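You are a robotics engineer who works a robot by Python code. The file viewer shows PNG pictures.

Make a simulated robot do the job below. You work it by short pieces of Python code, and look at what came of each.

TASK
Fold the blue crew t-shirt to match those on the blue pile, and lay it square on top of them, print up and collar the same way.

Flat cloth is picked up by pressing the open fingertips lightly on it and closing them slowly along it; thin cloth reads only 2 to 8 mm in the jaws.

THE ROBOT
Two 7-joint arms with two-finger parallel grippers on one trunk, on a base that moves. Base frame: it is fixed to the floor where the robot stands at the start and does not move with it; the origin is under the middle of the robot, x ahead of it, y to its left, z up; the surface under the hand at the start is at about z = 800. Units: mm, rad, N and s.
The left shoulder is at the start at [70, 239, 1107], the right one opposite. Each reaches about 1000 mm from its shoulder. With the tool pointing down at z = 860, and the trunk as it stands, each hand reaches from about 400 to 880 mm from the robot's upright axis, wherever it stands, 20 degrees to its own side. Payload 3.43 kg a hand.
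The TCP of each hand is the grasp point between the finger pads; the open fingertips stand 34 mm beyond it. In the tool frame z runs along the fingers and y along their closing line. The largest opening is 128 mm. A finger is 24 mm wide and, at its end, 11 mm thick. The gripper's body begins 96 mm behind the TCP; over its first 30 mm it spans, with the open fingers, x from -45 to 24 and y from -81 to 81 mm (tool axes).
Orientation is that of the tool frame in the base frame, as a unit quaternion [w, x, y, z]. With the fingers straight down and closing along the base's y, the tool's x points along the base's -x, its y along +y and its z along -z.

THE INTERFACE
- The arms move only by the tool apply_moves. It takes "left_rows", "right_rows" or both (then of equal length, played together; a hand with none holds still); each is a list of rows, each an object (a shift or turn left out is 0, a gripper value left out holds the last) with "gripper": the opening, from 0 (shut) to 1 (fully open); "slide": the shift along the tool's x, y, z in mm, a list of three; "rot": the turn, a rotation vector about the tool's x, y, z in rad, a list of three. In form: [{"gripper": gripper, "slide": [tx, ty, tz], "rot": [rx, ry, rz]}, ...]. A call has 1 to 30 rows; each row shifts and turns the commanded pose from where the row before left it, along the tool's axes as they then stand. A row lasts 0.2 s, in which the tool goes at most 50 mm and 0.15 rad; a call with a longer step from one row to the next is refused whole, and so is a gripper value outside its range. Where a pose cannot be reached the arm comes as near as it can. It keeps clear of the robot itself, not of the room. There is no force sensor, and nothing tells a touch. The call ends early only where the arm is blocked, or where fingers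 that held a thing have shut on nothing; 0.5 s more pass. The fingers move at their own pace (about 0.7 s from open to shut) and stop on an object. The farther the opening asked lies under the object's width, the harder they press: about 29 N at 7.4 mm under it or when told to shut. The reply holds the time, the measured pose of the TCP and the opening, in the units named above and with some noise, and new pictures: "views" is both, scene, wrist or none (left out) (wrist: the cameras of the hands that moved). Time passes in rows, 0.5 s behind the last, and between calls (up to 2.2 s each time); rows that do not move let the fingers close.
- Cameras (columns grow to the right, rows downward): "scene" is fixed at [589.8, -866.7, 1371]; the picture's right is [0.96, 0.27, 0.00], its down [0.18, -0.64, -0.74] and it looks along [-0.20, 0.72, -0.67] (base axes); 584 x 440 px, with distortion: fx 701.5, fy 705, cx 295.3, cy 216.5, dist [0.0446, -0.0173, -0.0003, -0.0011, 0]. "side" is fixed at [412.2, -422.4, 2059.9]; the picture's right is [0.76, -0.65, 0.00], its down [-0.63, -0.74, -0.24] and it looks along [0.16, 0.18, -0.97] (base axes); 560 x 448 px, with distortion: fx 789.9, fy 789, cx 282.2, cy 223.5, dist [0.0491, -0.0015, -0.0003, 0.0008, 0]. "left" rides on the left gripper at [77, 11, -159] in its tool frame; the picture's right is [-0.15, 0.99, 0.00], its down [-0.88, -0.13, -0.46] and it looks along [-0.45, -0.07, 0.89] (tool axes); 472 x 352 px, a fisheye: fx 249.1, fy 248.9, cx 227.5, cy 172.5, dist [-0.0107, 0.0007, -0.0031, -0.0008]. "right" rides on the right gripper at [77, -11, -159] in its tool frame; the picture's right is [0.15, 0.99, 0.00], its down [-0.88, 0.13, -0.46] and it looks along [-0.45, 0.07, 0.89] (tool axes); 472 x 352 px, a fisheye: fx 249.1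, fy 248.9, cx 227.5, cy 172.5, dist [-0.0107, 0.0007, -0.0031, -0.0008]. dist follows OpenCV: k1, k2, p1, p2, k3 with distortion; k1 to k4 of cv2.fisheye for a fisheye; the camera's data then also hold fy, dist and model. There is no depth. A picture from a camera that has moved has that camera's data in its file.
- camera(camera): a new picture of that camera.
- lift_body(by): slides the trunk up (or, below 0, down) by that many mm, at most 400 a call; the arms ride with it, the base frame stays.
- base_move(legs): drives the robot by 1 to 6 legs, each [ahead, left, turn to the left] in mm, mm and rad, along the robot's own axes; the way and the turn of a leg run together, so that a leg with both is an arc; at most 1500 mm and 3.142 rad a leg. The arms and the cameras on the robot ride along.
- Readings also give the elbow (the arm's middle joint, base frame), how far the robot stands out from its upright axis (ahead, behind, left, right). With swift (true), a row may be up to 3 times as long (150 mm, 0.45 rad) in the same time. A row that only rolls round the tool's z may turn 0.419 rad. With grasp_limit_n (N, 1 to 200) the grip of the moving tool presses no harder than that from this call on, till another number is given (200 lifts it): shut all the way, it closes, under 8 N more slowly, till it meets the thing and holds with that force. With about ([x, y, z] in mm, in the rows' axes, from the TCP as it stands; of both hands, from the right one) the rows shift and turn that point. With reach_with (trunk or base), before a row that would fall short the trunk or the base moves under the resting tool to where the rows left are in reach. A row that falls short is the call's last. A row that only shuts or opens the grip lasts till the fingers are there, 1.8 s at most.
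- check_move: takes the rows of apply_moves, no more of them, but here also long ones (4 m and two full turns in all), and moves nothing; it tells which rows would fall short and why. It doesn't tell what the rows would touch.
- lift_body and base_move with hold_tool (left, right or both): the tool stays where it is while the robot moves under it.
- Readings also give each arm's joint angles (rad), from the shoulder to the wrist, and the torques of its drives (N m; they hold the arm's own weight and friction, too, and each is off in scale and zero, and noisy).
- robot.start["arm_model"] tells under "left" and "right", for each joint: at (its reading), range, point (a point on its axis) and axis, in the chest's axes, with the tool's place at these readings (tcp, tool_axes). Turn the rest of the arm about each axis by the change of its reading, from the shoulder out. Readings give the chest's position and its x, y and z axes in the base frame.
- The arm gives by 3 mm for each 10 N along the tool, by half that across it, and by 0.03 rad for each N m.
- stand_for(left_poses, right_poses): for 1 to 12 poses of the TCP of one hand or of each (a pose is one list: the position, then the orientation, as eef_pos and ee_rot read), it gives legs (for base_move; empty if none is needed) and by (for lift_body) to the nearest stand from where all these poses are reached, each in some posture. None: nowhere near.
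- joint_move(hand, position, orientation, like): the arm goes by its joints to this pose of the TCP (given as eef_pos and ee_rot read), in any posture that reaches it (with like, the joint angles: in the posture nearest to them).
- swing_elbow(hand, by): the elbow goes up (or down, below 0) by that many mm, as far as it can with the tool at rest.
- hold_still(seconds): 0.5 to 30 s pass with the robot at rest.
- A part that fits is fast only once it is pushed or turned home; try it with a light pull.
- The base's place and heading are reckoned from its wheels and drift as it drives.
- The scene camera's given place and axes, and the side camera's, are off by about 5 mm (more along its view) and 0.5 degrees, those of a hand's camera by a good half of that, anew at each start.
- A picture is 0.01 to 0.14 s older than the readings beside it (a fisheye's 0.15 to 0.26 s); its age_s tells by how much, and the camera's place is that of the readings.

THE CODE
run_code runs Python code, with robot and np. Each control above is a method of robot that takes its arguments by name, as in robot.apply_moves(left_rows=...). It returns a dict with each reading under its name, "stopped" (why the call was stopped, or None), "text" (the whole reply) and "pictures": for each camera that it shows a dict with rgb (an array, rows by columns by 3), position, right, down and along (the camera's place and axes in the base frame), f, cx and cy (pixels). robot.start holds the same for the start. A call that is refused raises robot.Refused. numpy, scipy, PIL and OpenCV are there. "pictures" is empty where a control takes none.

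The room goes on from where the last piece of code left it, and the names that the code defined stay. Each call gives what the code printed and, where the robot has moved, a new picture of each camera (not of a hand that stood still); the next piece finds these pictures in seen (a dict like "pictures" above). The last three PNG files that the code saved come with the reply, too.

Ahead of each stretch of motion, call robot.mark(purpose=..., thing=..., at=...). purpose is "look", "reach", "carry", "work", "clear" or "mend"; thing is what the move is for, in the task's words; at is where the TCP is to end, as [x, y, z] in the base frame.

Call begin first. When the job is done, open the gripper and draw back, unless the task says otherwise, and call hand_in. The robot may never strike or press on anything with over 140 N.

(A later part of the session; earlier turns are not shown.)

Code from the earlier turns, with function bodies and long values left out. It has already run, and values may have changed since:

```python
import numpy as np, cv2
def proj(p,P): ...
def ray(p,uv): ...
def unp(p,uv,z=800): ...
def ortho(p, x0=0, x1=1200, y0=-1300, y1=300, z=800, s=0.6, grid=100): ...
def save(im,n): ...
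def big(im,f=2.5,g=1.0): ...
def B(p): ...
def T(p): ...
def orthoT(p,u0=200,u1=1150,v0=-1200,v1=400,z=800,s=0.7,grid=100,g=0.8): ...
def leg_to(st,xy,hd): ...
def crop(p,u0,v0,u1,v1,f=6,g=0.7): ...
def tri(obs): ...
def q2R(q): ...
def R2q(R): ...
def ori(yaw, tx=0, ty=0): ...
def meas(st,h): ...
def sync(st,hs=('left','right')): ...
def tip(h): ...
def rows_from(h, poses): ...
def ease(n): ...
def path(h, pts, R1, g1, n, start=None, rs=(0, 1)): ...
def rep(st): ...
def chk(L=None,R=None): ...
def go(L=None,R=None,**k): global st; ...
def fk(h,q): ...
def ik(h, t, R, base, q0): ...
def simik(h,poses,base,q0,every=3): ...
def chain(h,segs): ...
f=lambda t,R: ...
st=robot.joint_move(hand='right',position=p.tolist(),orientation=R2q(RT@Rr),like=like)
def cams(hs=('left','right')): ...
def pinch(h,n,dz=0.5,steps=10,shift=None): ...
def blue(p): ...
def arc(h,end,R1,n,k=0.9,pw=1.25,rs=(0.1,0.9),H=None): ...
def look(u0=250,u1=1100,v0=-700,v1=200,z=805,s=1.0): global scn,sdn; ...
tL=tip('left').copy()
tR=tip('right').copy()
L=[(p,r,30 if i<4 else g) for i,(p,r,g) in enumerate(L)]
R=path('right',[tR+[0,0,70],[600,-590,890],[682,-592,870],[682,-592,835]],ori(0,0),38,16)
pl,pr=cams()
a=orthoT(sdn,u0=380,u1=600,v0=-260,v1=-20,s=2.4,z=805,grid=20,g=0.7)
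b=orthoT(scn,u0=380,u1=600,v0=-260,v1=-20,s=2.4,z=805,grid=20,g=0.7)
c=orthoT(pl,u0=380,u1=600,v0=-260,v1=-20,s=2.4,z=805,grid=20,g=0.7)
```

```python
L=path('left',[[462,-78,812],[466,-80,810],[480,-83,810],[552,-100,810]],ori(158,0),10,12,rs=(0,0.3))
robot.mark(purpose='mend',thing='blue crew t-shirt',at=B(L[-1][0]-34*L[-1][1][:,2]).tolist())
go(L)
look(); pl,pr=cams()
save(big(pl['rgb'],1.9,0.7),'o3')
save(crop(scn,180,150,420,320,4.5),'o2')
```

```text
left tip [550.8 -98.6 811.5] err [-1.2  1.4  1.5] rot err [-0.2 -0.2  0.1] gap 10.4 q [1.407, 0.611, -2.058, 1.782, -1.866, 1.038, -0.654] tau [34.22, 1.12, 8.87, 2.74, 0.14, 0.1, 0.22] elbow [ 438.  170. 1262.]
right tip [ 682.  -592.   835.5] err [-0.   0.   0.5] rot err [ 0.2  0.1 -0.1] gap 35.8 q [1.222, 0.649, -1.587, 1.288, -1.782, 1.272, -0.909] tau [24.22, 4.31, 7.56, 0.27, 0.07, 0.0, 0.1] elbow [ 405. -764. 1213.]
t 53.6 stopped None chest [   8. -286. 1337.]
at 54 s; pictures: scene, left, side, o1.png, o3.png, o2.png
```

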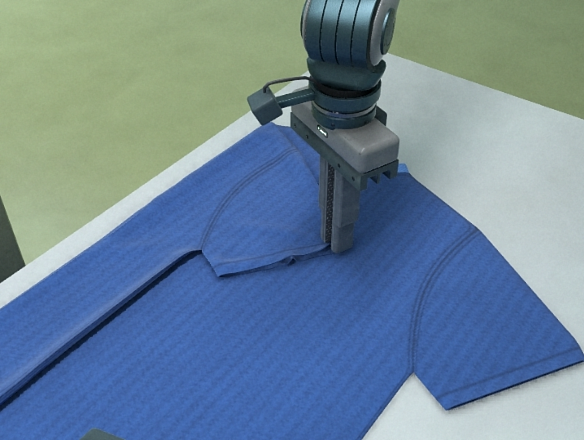

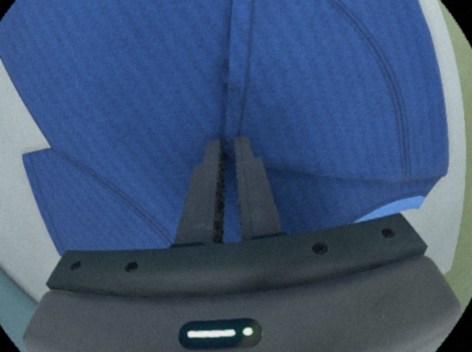

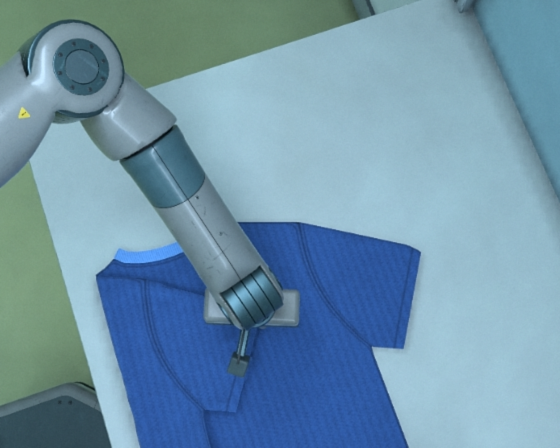

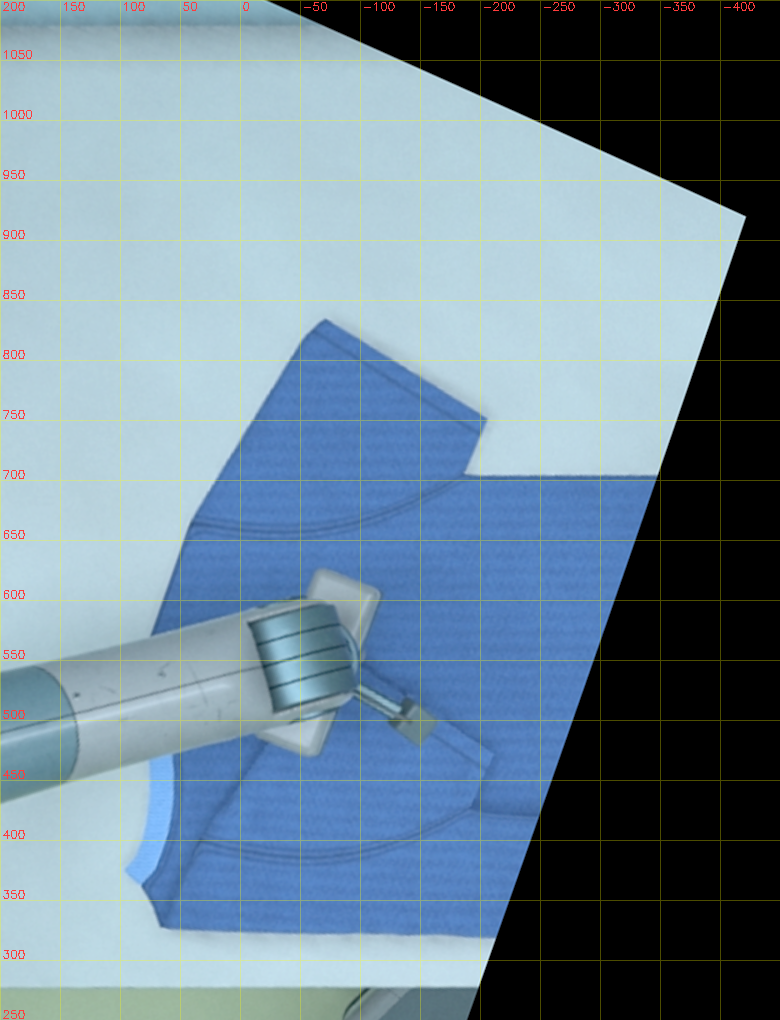

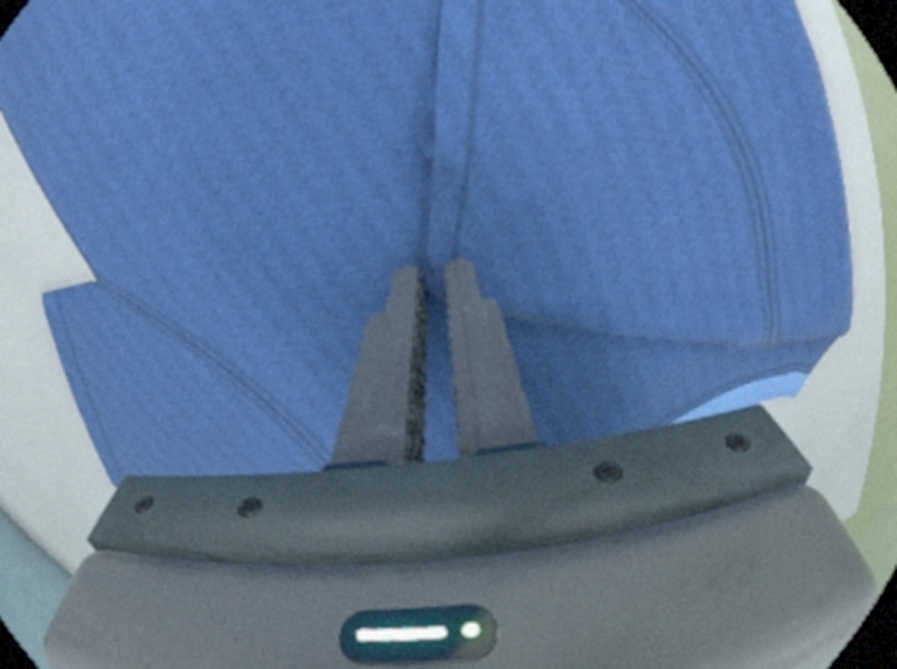

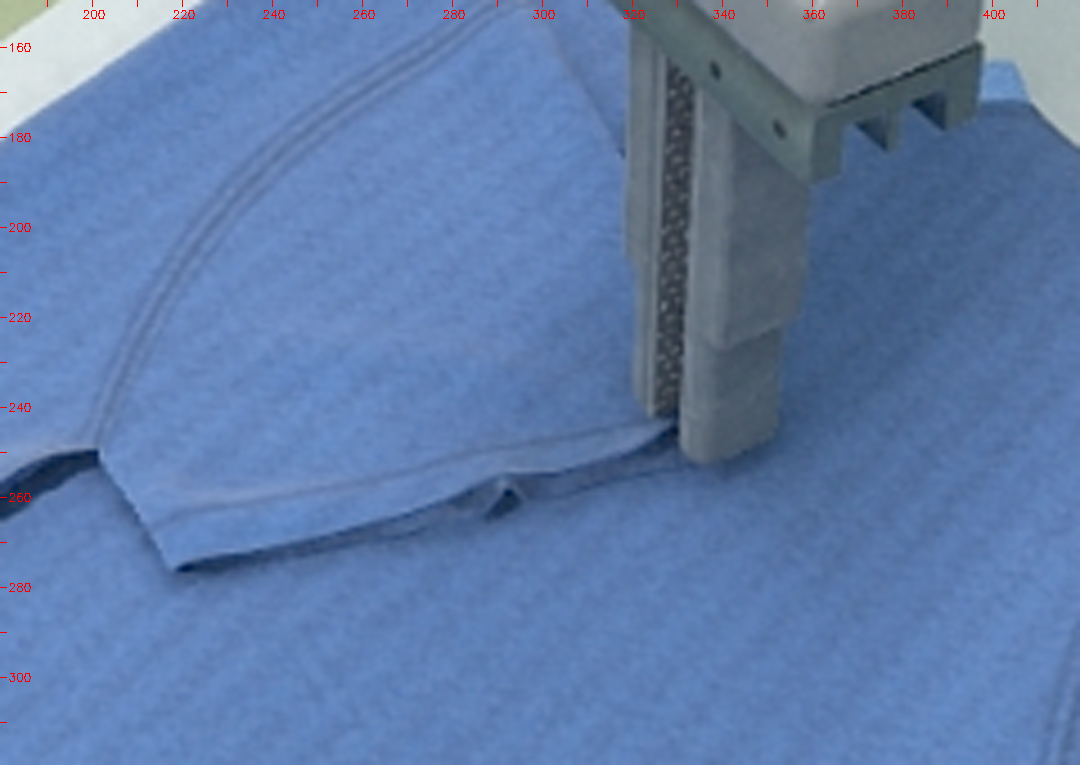

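```python
tL=tip('left').copy()
L=path('left',[tL+[30,-5,50],[780,-84,870],[805,-84,830]],ori(148,0),40,12)
chk(L+[([805,-84,799],ori(148),40)])
for cz in (1336,1280,1240,1200):
    for t,R in (([805,-84,800],ori(148)),([590,-80,970],ori(180)),([400,-80,822],ori(212,20)),([345,-105,815],ori(212,0))):
        q,e,pts=ik('left',t,R,(8,-286,-0.011,cz),st['left_joint angles']); print(cz,t,q.round(2),round(e,1))
```

```text
left_rows max step 37.1 0.019
left hand would fall short: row 13 (row 13: the arm is stretched; short by 19.0 mm and 0.0 rad; the last pose is in reach with the trunk moved by -50.0 mm; with reach_with the robot looks for a place from which the rows are in reach)
1336 [805, -84, 800] [ 1.22  0.04 -1.68  0.18 -1.51  1.2  -1.97] 6.8
1336 [590, -80, 970] [ 1.64  0.68 -1.95  1.83 -1.6   1.24 -0.42] 0.0
1336 [400, -80, 822] [ 0.99  0.69 -1.86  2.34 -2.6   1.7   0.77] 0.0
1336 [345, -105, 815] [ 1.07  0.75 -1.88  2.33 -2.3   1.39  0.7 ] 0.0
1280 [805, -84, 800] [ 1.32  0.17 -1.74  0.48 -1.5   1.26 -1.8 ] 0.0
1280 [590, -80, 970] [ 1.73  0.7  -1.91  1.86 -1.52  1.31 -0.43] 0.0
1280 [400, -80, 822] [ 1.11  0.69 -1.85  2.46 -2.47  1.77  0.82] 0.0
1280 [345, -105, 815] [ 1.2   0.76 -1.88  2.44 -2.18  1.43  0.76] 0.0
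1240 [805, -84, 800] [ 1.39  0.23 -1.76  0.62 -1.49  1.3  -1.72] 0.0
1240 [590, -80, 970] [ 1.79  0.7  -1.89  1.86 -1.46  1.36 -0.44] 0.0
1240 [400, -80, 822] [ 1.35  0.63 -2.    2.46 -2.3   1.67  0.94] 18.2
1240 [345, -105, 815] [ 1.38  0.73 -1.97  2.46 -2.05  1.37  0.81] 10.0
1200 [805, -84, 800] [ 1.45  0.27 -1.76  0.71 -1.48  1.34 -1.67] 0.0
1200 [590, -80, 970] [ 1.85  0.71 -1.86  1.86 -1.39  1.41 -0.45] 0.0
1200 [400, -80, 822] [ 1.55  0.58 -2.07  2.46 -2.13  1.57  0.98] 34.0
1200 [345, -105, 815] [ 1.57  0.7  -2.05  2.46 -1.9   1.28  0.8 ] 24.0
at 54 s; pictures: scene, side
```

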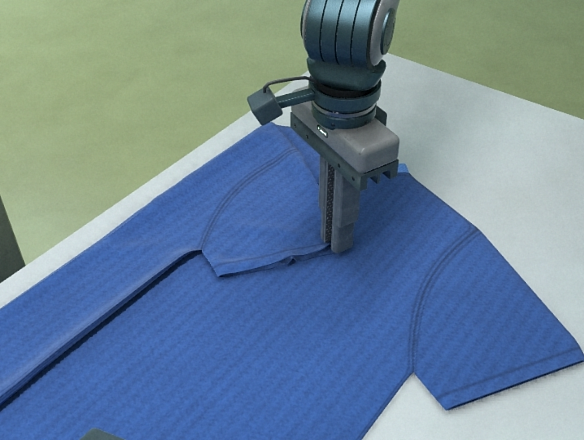

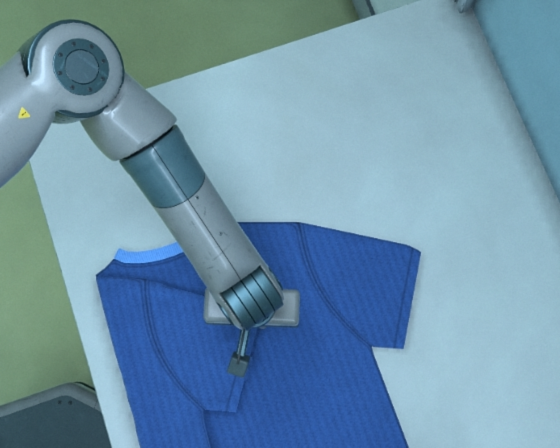

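```python
L=path('left',[tL+[30,-5,50],[780,-84,870],[803,-84,838]],ori(148,0),40,12)
robot.mark(purpose='reach',thing='blue crew t-shirt',at=B(L[-1][0]-34*L[-1][1][:,2]).tolist())
go(L)
st=robot.lift_body(by=-55,hold_tool='both'); rep(st)
pl,pr=cams()
save(np.hstack([orthoT(pl,u0=650,u1=900,v0=-230,v1=20,s=2.4,z=802,grid=50),orthoT(pr,u0=550,u1=800,v0=-700,v1=-450,s=2.4,z=802,grid=50)]),'o1')
```

```text
left tip [801.1 -81.8 840.4] err [-1.9  2.2  2.4] rot err [ 0.   0.  -0.1] gap 38.4 q [1.339, 0.201, -1.848, 0.55, -1.414, 1.203, -1.765] tau [47.35, 0.8, 4.7, -0.93, 0.19, 0.15, 0.25] elbow [ 488.    1. 1229.]
right tip [ 681.9 -592.1  835.5] err [-0.1 -0.1  0.5] rot err [ 0.2  0.1 -0.1] gap 35.8 q [1.222, 0.651, -1.587, 1.293, -1.782, 1.274, -0.906] tau [24.14, 4.62, 7.59, 0.74, 0.03, 0.02, 0.08] elbow [ 404. -765. 1213.]
t 57.3 stopped None chest [   9. -287. 1336.]
left tip [800.4 -82.3 841. ] err [-2.6  1.7  3. ] rot err [ 0.   0.  -0.1] gap 38.4 q [1.436, 0.271, -1.873, 0.721, -1.401, 1.246, -1.674] tau [46.34, -0.26, 5.87, -1.69, 0.17, 0.22, 0.23] elbow [ 492.   32. 1216.]
right tip [ 682.4 -592.4  835.4] err [ 0.4 -0.4  0.4] rot err [ 0.2  0.  -0.2] gap 35.8 q [1.297, 0.688, -1.576, 1.375, -1.747, 1.351, -0.874] tau [24.83, 4.44, 8.29, 0.4, 0.13, 0.09, 0.08] elbow [ 404. -778. 1187.]
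t 58.8 stopped None chest [   9. -287. 1282.]
at 59 s; pictures: scene, left, side, o1.png
```

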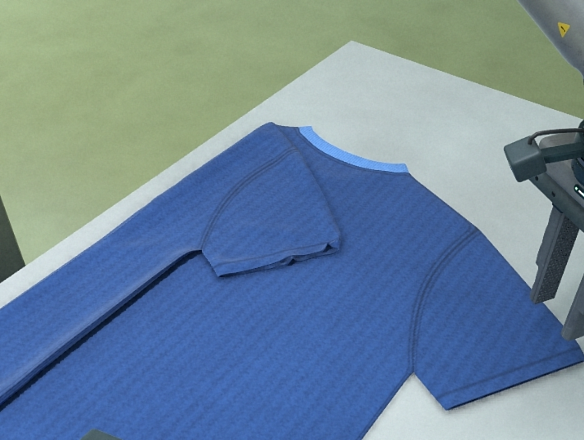

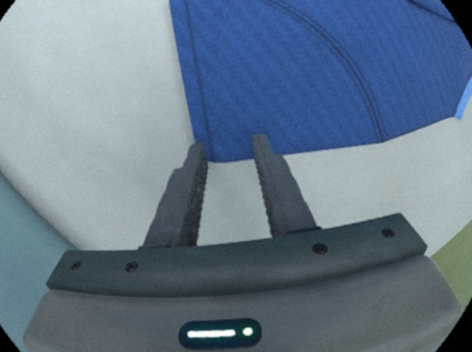

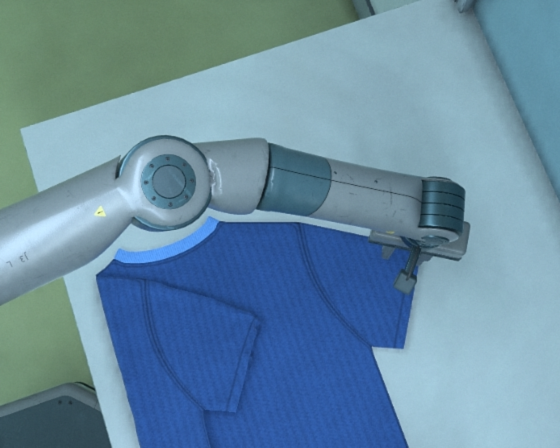

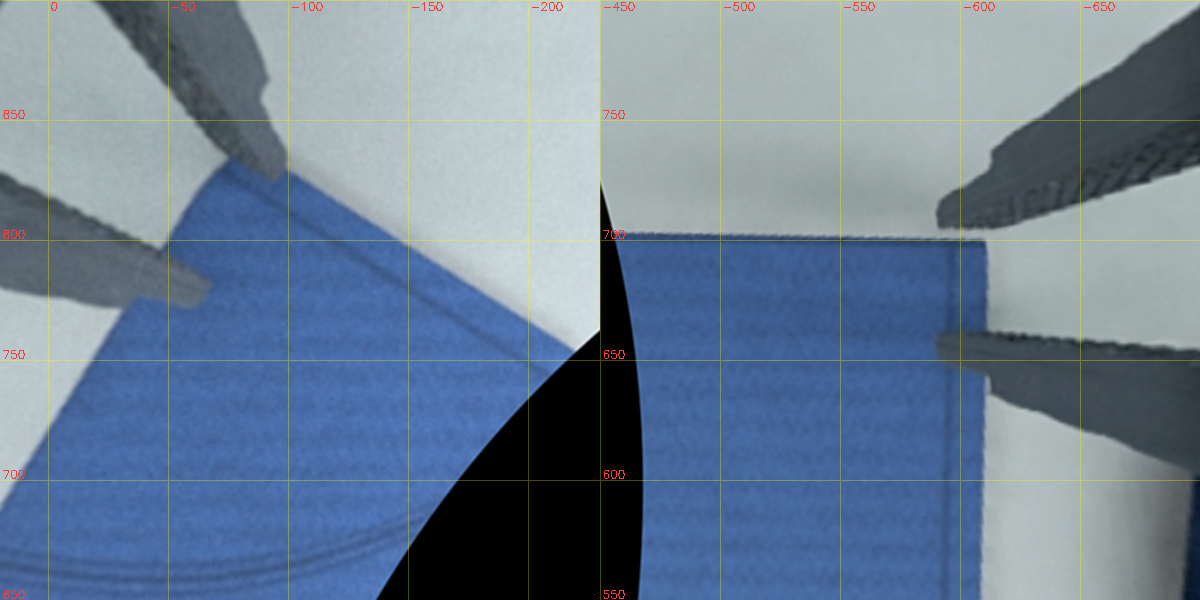

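```python
L=path('left',[[811,-91,812],[811,-91,797.3]],ori(148),40,7); R=path('right',[[677,-594,812],[677,-594,799.8]],ori(0),42,7)
chk(L,R)
robot.mark(purpose='reach',thing='blue crew t-shirt',at=B([793,-80,834]).tolist())
go(L,R)
pl,pr=cams(); a=np.hstack([crop(pl,150,90,310,220,3.7),crop(pr,150,90,310,220,3.7)])
okL=meas(st,'left')[0][2]-34; okR=meas(st,'right')[0][2]-34
if abs(okL-802.3)<1.3 and abs(okR-802.3)<1.3:
    go(pinch('left',(-0.851,0.526),dz=0.2,steps=8),pinch('right',(-1,0),dz=0.2,steps=8))
    pl,pr=cams(); a=np.vstack([a,np.hstack([crop(pl,150,90,310,220,3.7),crop(pr,150,90,310,220,3.7)])])
look(); save(a,'o3')
```

```text
left_rows max step 8.3 0.0
right_rows max step 7.0 0.0
every row is in reach
left tip [810.1 -88.8 802.3] err [-0.9  2.2  5. ] rot err [-0.1 -0.1  0. ] gap 38.4 q [1.351, 0.154, -1.85, 0.461, -1.386, 1.232, -1.81] tau [40.22, -1.86, 2.84, -1.19, 0.15, -0.18, 0.26] elbow [ 491.  -18. 1180.]
right tip [ 677.2 -594.2  801.8] err [ 0.2 -0.2  2. ] rot err [-0.2 -0.  -0.1] gap 41.7 q [1.25, 0.674, -1.588, 1.344, -1.777, 1.304, -0.881] tau [21.87, 3.6, 6.35, 0.19, 0.25, -0.14, 0.07] elbow [ 402. -773. 1170.]
t 60.6 stopped None chest [   7. -287. 1282.]
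left tip [795.1 -80.1 802.2] err [-1.   1.7  4.7] rot err [-0.1 -0.2  0. ] gap 4.5 q [1.375, 0.251, -1.873, 0.67, -1.414, 1.199, -1.698] tau [40.27, 1.44, 4.31, -0.1, -0.1, 0.48, 0.18] elbow [ 489.   24. 1191.]
right tip [ 659.7 -594.3  802. ] err [ 1.2 -0.3  2. ] rot err [-0.1  0.1 -0. ] gap 5.6 q [1.244, 0.709, -1.592, 1.419, -1.789, 1.306, -0.841] tau [20.9, 5.19, 6.61, 0.31, 0.26, 0.29, 0.08] elbow [ 394. -785. 1170.]
t 62.7 stopped None chest [   7. -287. 1282.]
at 63 s; pictures: scene, right, left, side, o2.png, o1.png, o3.png
```

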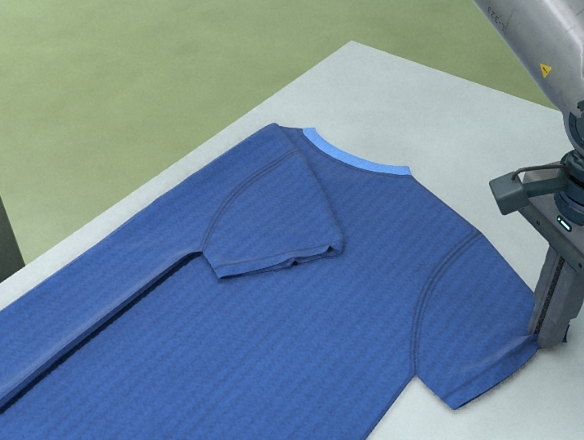

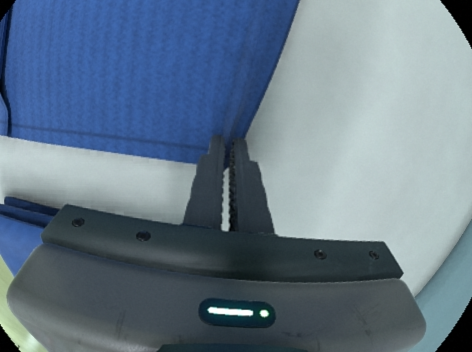

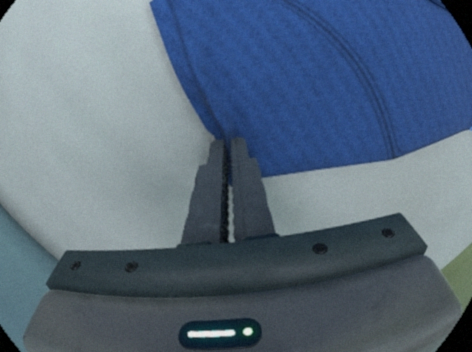

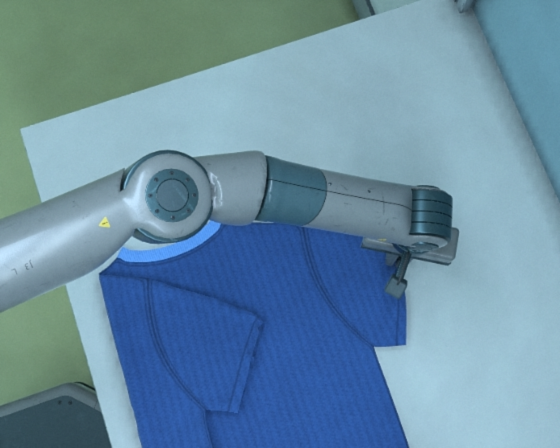

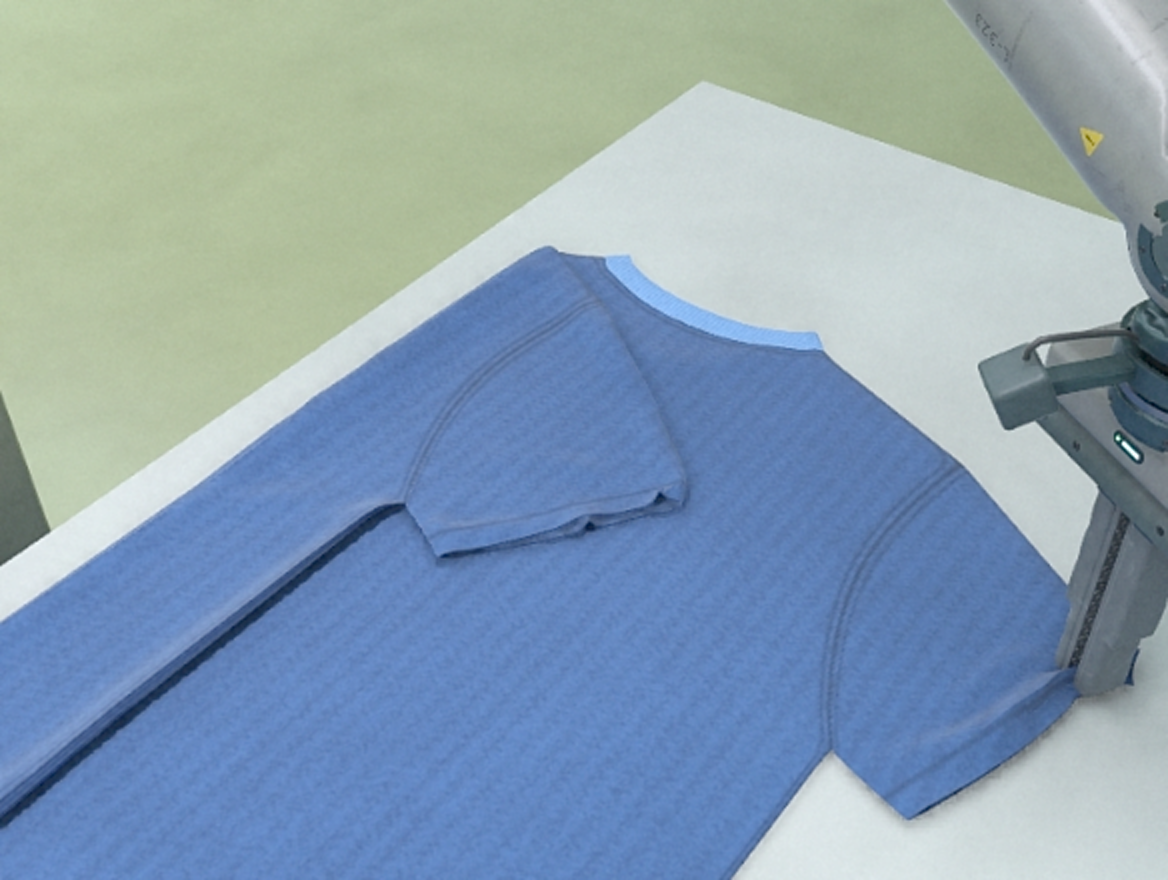

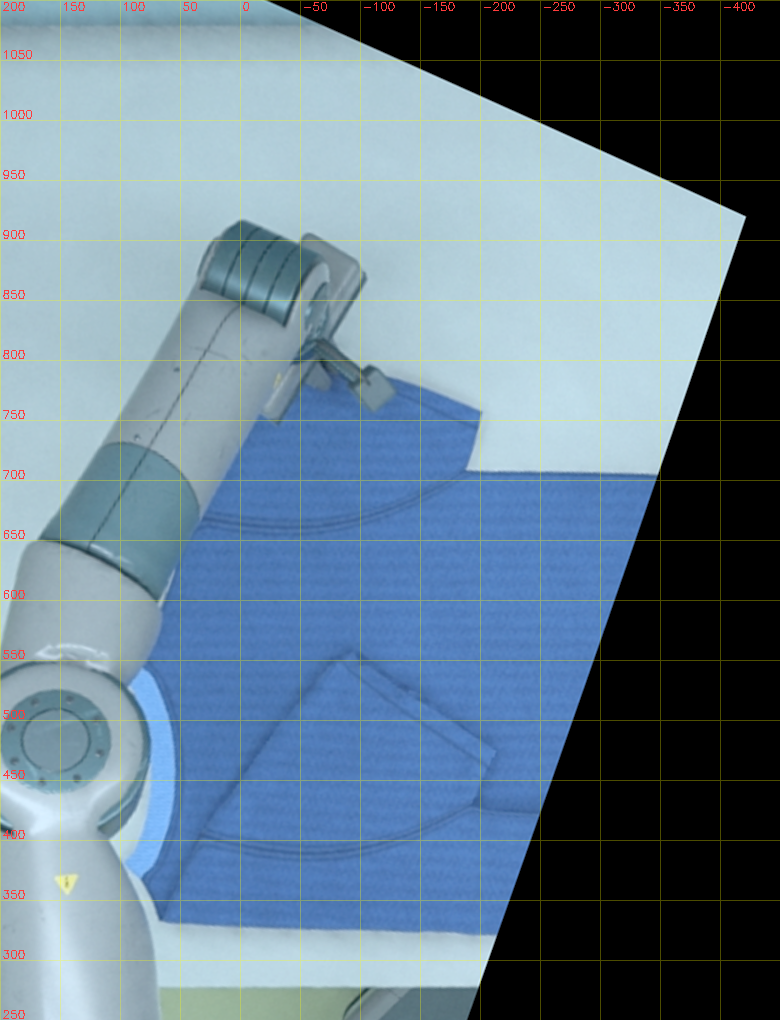

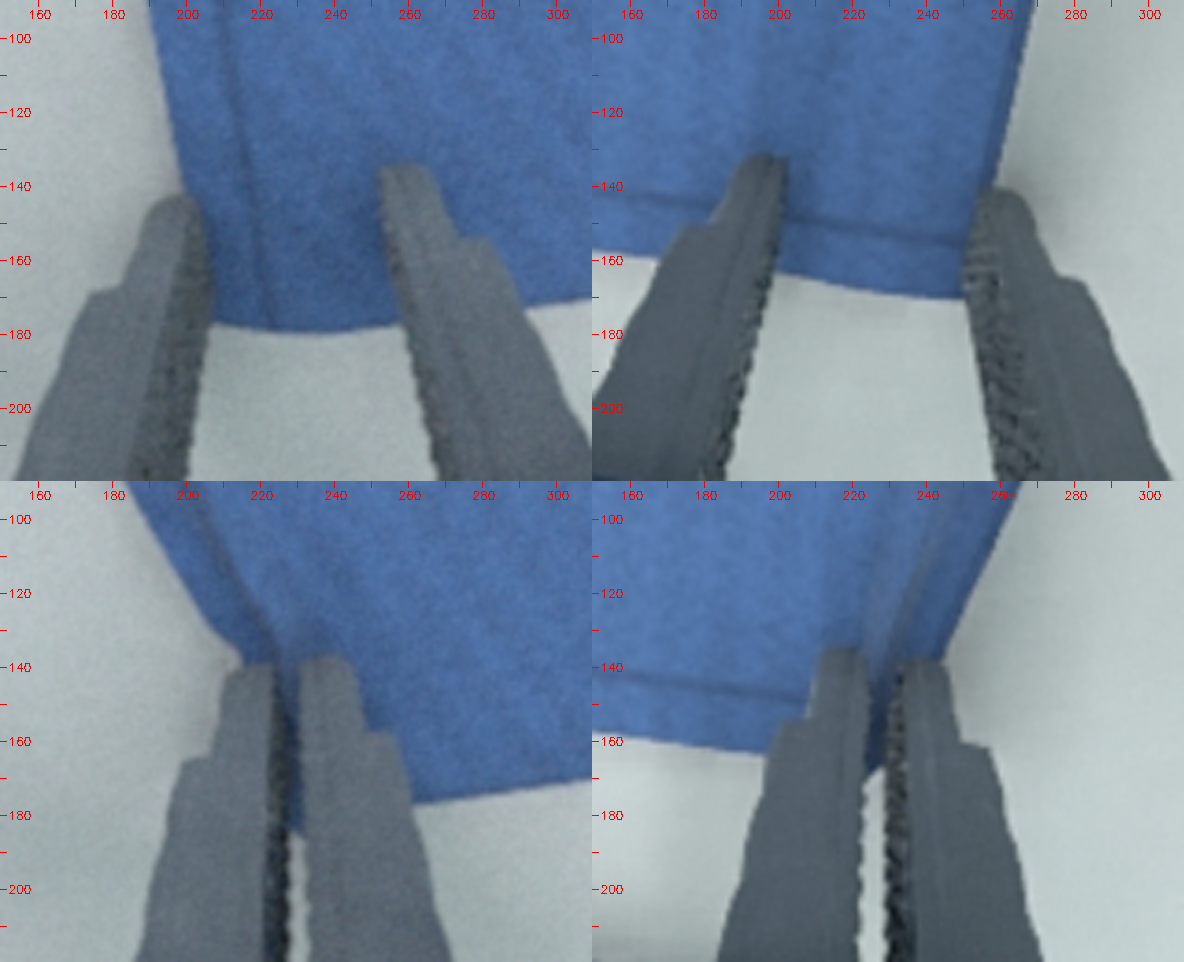

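```python
L=arc('left',[418,-77,819],ori(212,12),24,k=0.88); R=arc('right',[523,-592,818],ori(0,-32),24,k=0.92)
r=robot.check_move(left_rows=rows_from('left',L)[0],right_rows=rows_from('right',R)[0]); print(r['text'])
if 'every row' in r['text']:
    robot.mark(purpose='work',thing='blue crew t-shirt',at=B(L[-1][0]-34*L[-1][1][:,2]).tolist())
    go(L,R)
    look(u1=800); pl,pr=cams()
    save(np.hstack([orthoT(pl,u0=280,u1=680,v0=-220,v1=130,s=1.7,z=805,grid=50),orthoT(pr,u0=280,u1=680,v0=-700,v1=-350,s=1.7,z=805,grid=50)]),'o3')
```

```text
every row is in reach
left tip [417.3 -75.4 820.7] err [-0.7  1.6  1.7] rot err [ 0.  -0.2 -0.2] gap 4.2 q [1.428, 0.703, -2.128, 2.382, -2.295, 1.384, 0.848] tau [26.67, -0.05, 7.18, 5.61, -0.29, 0.18, 0.32] elbow [ 417.  204. 1216.]
right tip [ 523.2 -592.5  819.1] err [ 0.2 -0.5  1.1] rot err [ 0.  0. -0.] gap 5.3 q [1.002, 1.077, -1.665, 2.271, -2.758, 1.196, -0.108] tau [13.38, 9.54, 6.12, 3.66, -0.5, -0.05, 0.09] elbow [ 258. -891. 1154.]
t 68.8 stopped None chest [   6. -287. 1281.]
at 69 s; pictures: scene, right, left, side, o2.png, o1.png, o3.png
```

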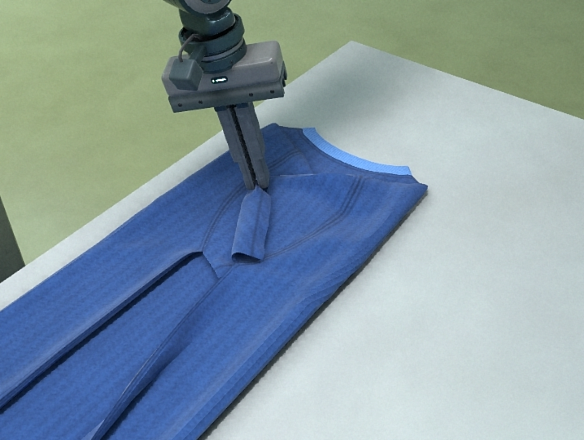

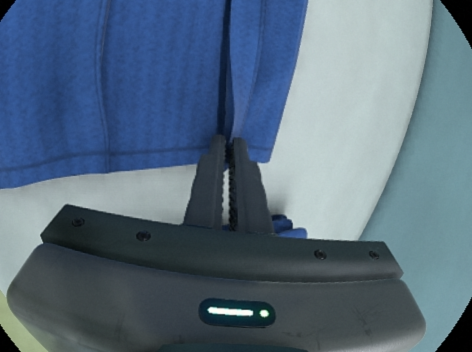

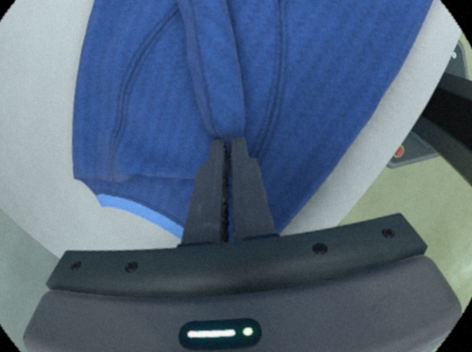

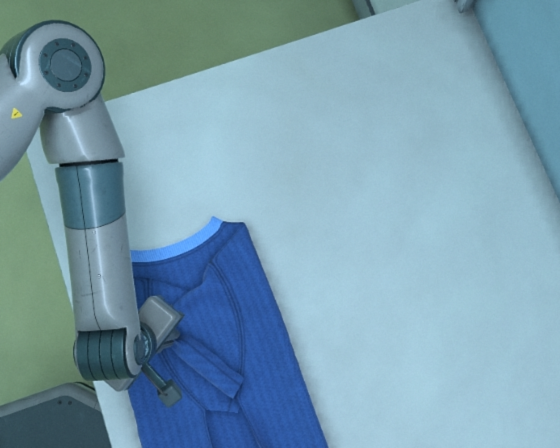

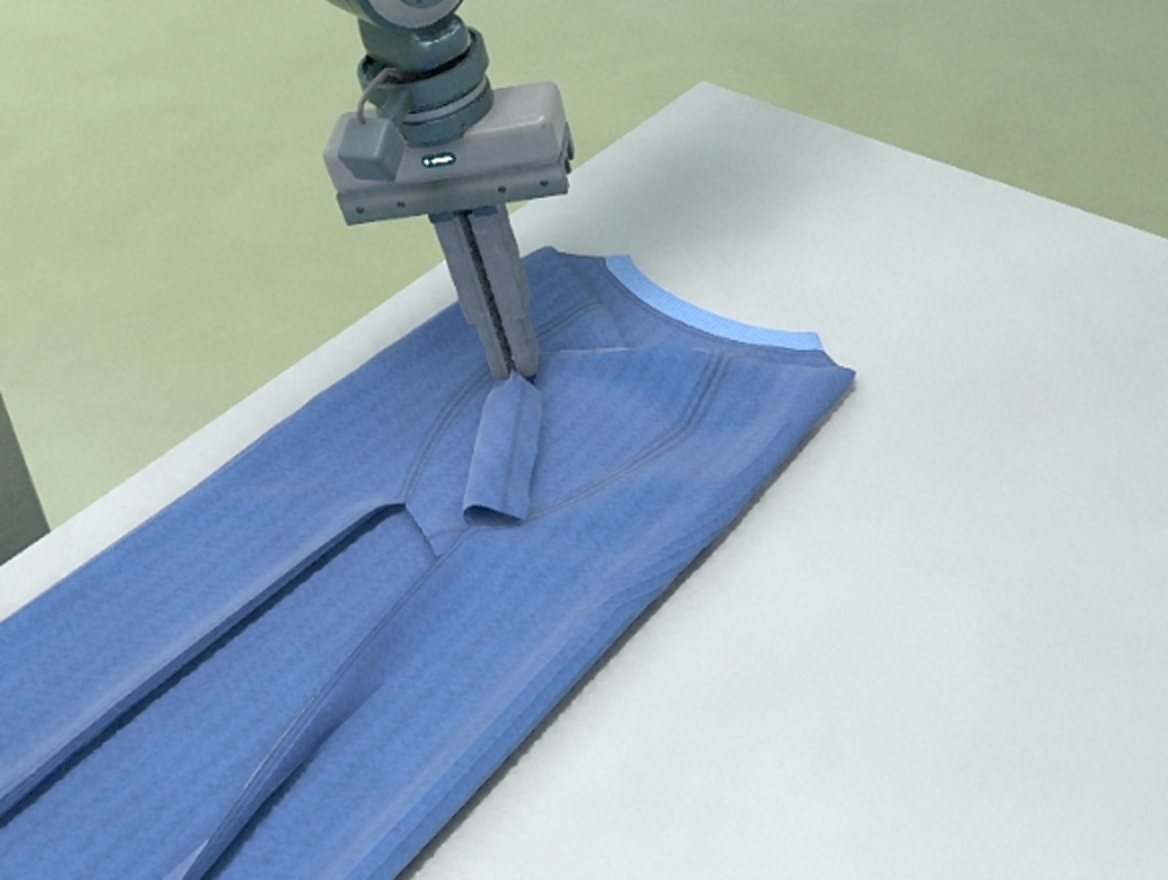

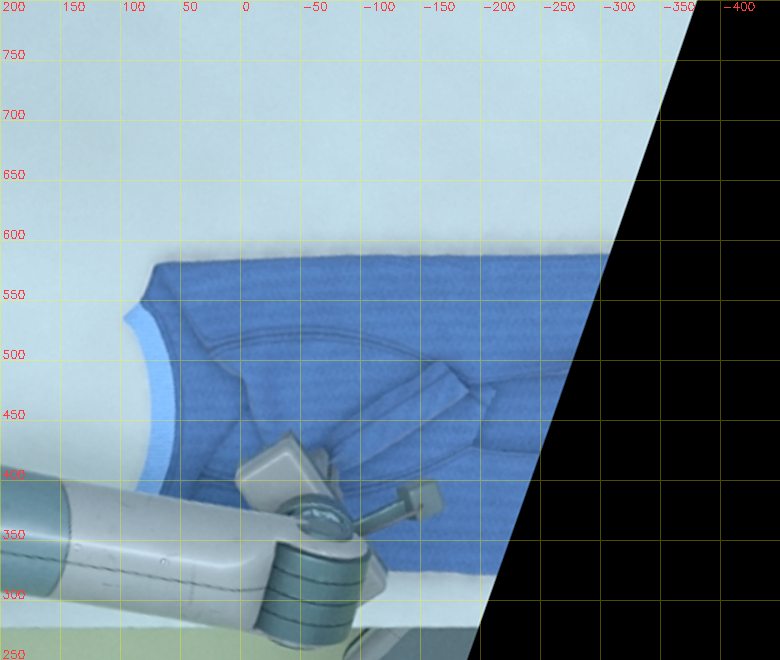

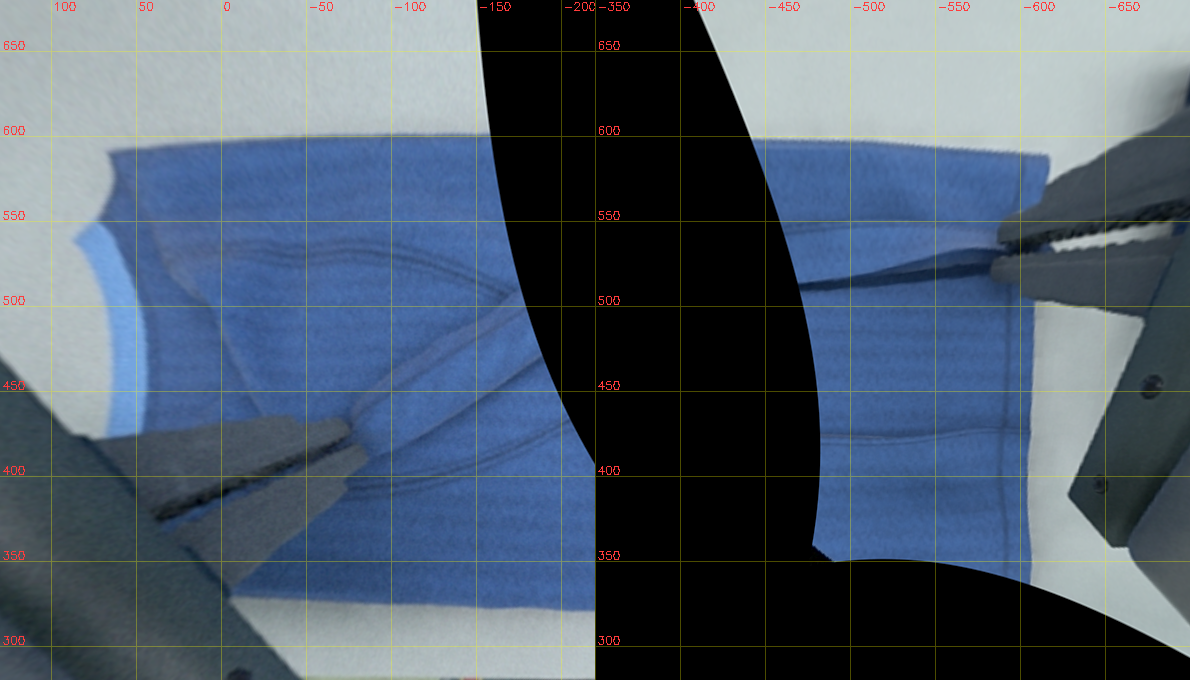

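```python
L1=path('left',[[450,-77,880],[560,-78,955],[640,-80,948]],ori(178,0),0,12)
L2=path('left',[[560,-79,905],[470,-77,835],[427,-76,819]],ori(212,10),0,14,start=L1[-1],rs=(0.1,0.9))
L=L1+L2
r=robot.check_move(left_rows=rows_from('left',L)[0]); print(r['text'])
if 'every row' in r['text']:
    robot.mark(purpose='mend',thing='blue crew t-shirt',at=B(L[-1][0]-34*L[-1][1][:,2]).tolist())
    go(L)
    look(u1=800); pl,pr=cams()
    save(np.hstack([orthoT(pl,u0=280,u1=680,v0=-220,v1=130,s=1.7,z=808,grid=50),orthoT(pr,u0=280,u1=680,v0=-700,v1=-350,s=1.7,z=808,grid=50)]),'o3')
```

```text
every row is in reach
left tip [426.6 -74.7 820.6] err [-0.4  1.3  1.6] rot err [-0.3  0.  -0.1] gap 4.2 q [1.464, 0.716, -2.136, 2.342, -2.236, 1.312, 0.794] tau [27.78, 0.92, 6.68, 6.72, -0.05, 0.17, 0.29] elbow [ 416.  209. 1227.]
right tip [ 523.  -591.9  818.6] err [0.  0.1 0.6] rot err [ 0.  0. -0.] gap 5.3 q [1.002, 1.077, -1.665, 2.271, -2.758, 1.197, -0.108] tau [13.42, 9.64, 6.17, 3.32, -0.48, 0.01, 0.09] elbow [ 258. -891. 1154.]
t 74.6 stopped None chest [   6. -287. 1281.]
at 75 s; pictures: scene, left, side, o2.png, o1.png, o3.png
```

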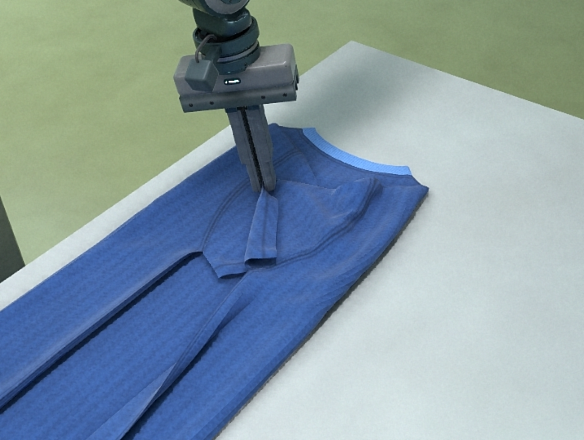

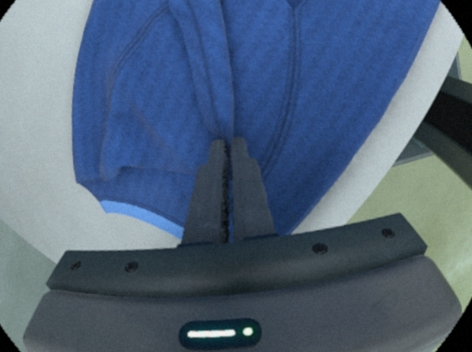

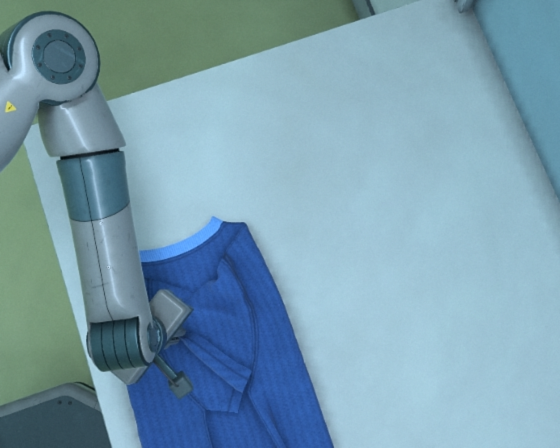

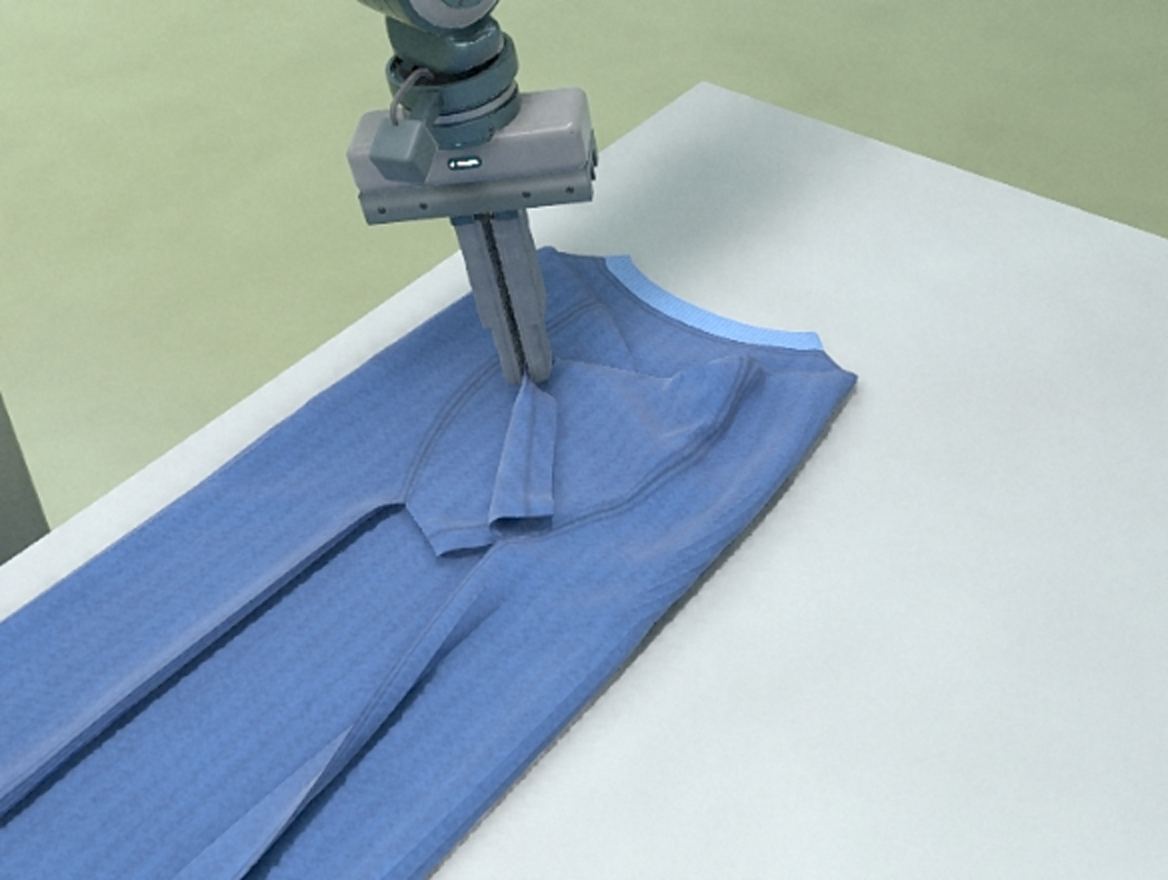

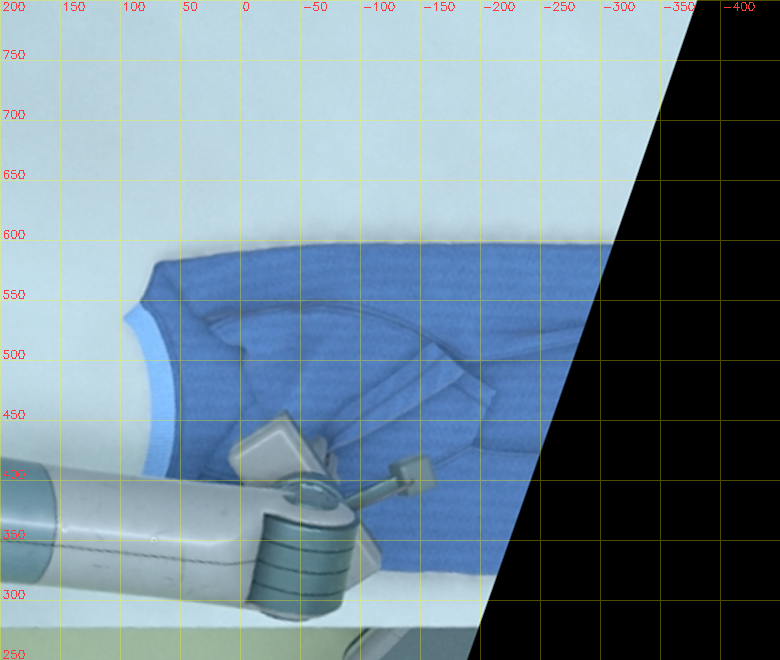

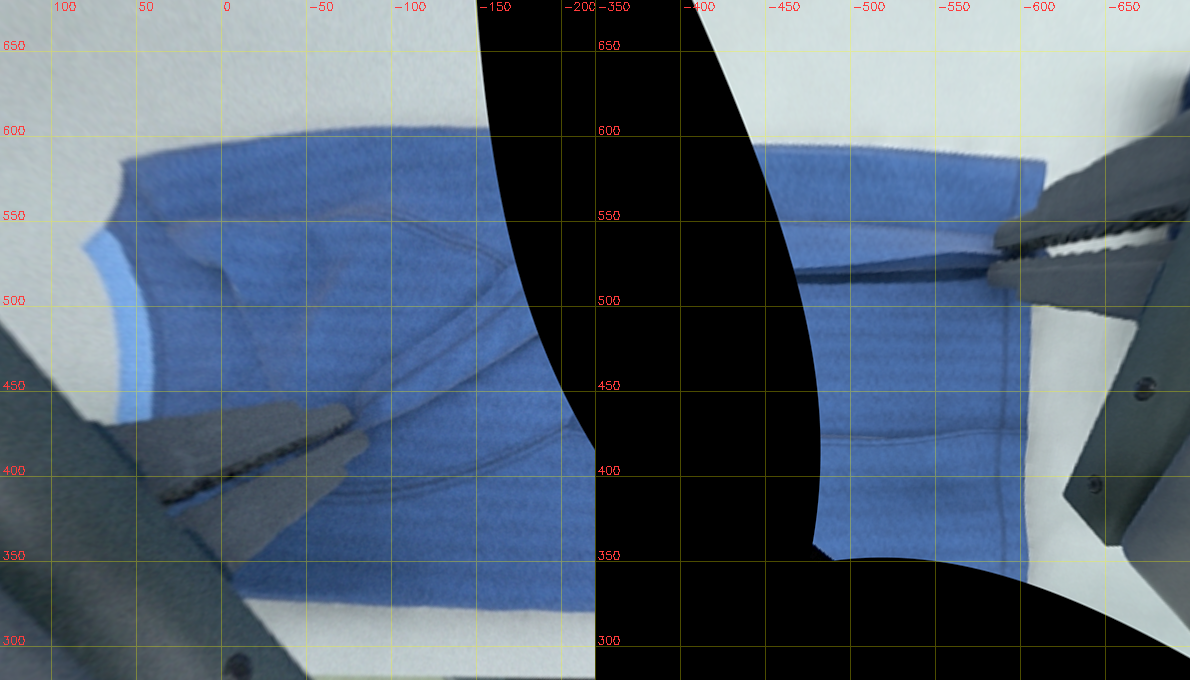

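```python
robot.mark(purpose='work',thing='blue crew t-shirt',at=B([408,-105,853]).tolist())
go(path('left',[[411,-101,820]],ori(218,8),0,6))
look(u1=800); pl,pr=cams(); save(big(pl['rgb'],2,0.7),'o3')
```

```text
left tip [410.3 -99.7 821.4] err [-0.7  1.3  1.4] rot err [0.1 0.1 0.1] gap 4.2 q [1.424, 0.66, -2.082, 2.347, -2.185, 1.361, 0.939] tau [27.86, 1.31, 7.48, 6.5, -0.06, 0.06, 0.34] elbow [ 428.  188. 1213.]
right tip [ 523.1 -592.1  818.5] err [ 0.1 -0.1  0.5] rot err [ 0.  0. -0.] gap 5.3 q [1.002, 1.077, -1.665, 2.271, -2.758, 1.197, -0.108] tau [13.0, 9.78, 6.39, 3.21, -0.45, -0.02, 0.09] elbow [ 258. -891. 1154.]
t 76.3 stopped None chest [   6. -287. 1281.]
at 76 s; pictures: scene, left, side, o2.png, o1.png, o3.png
```

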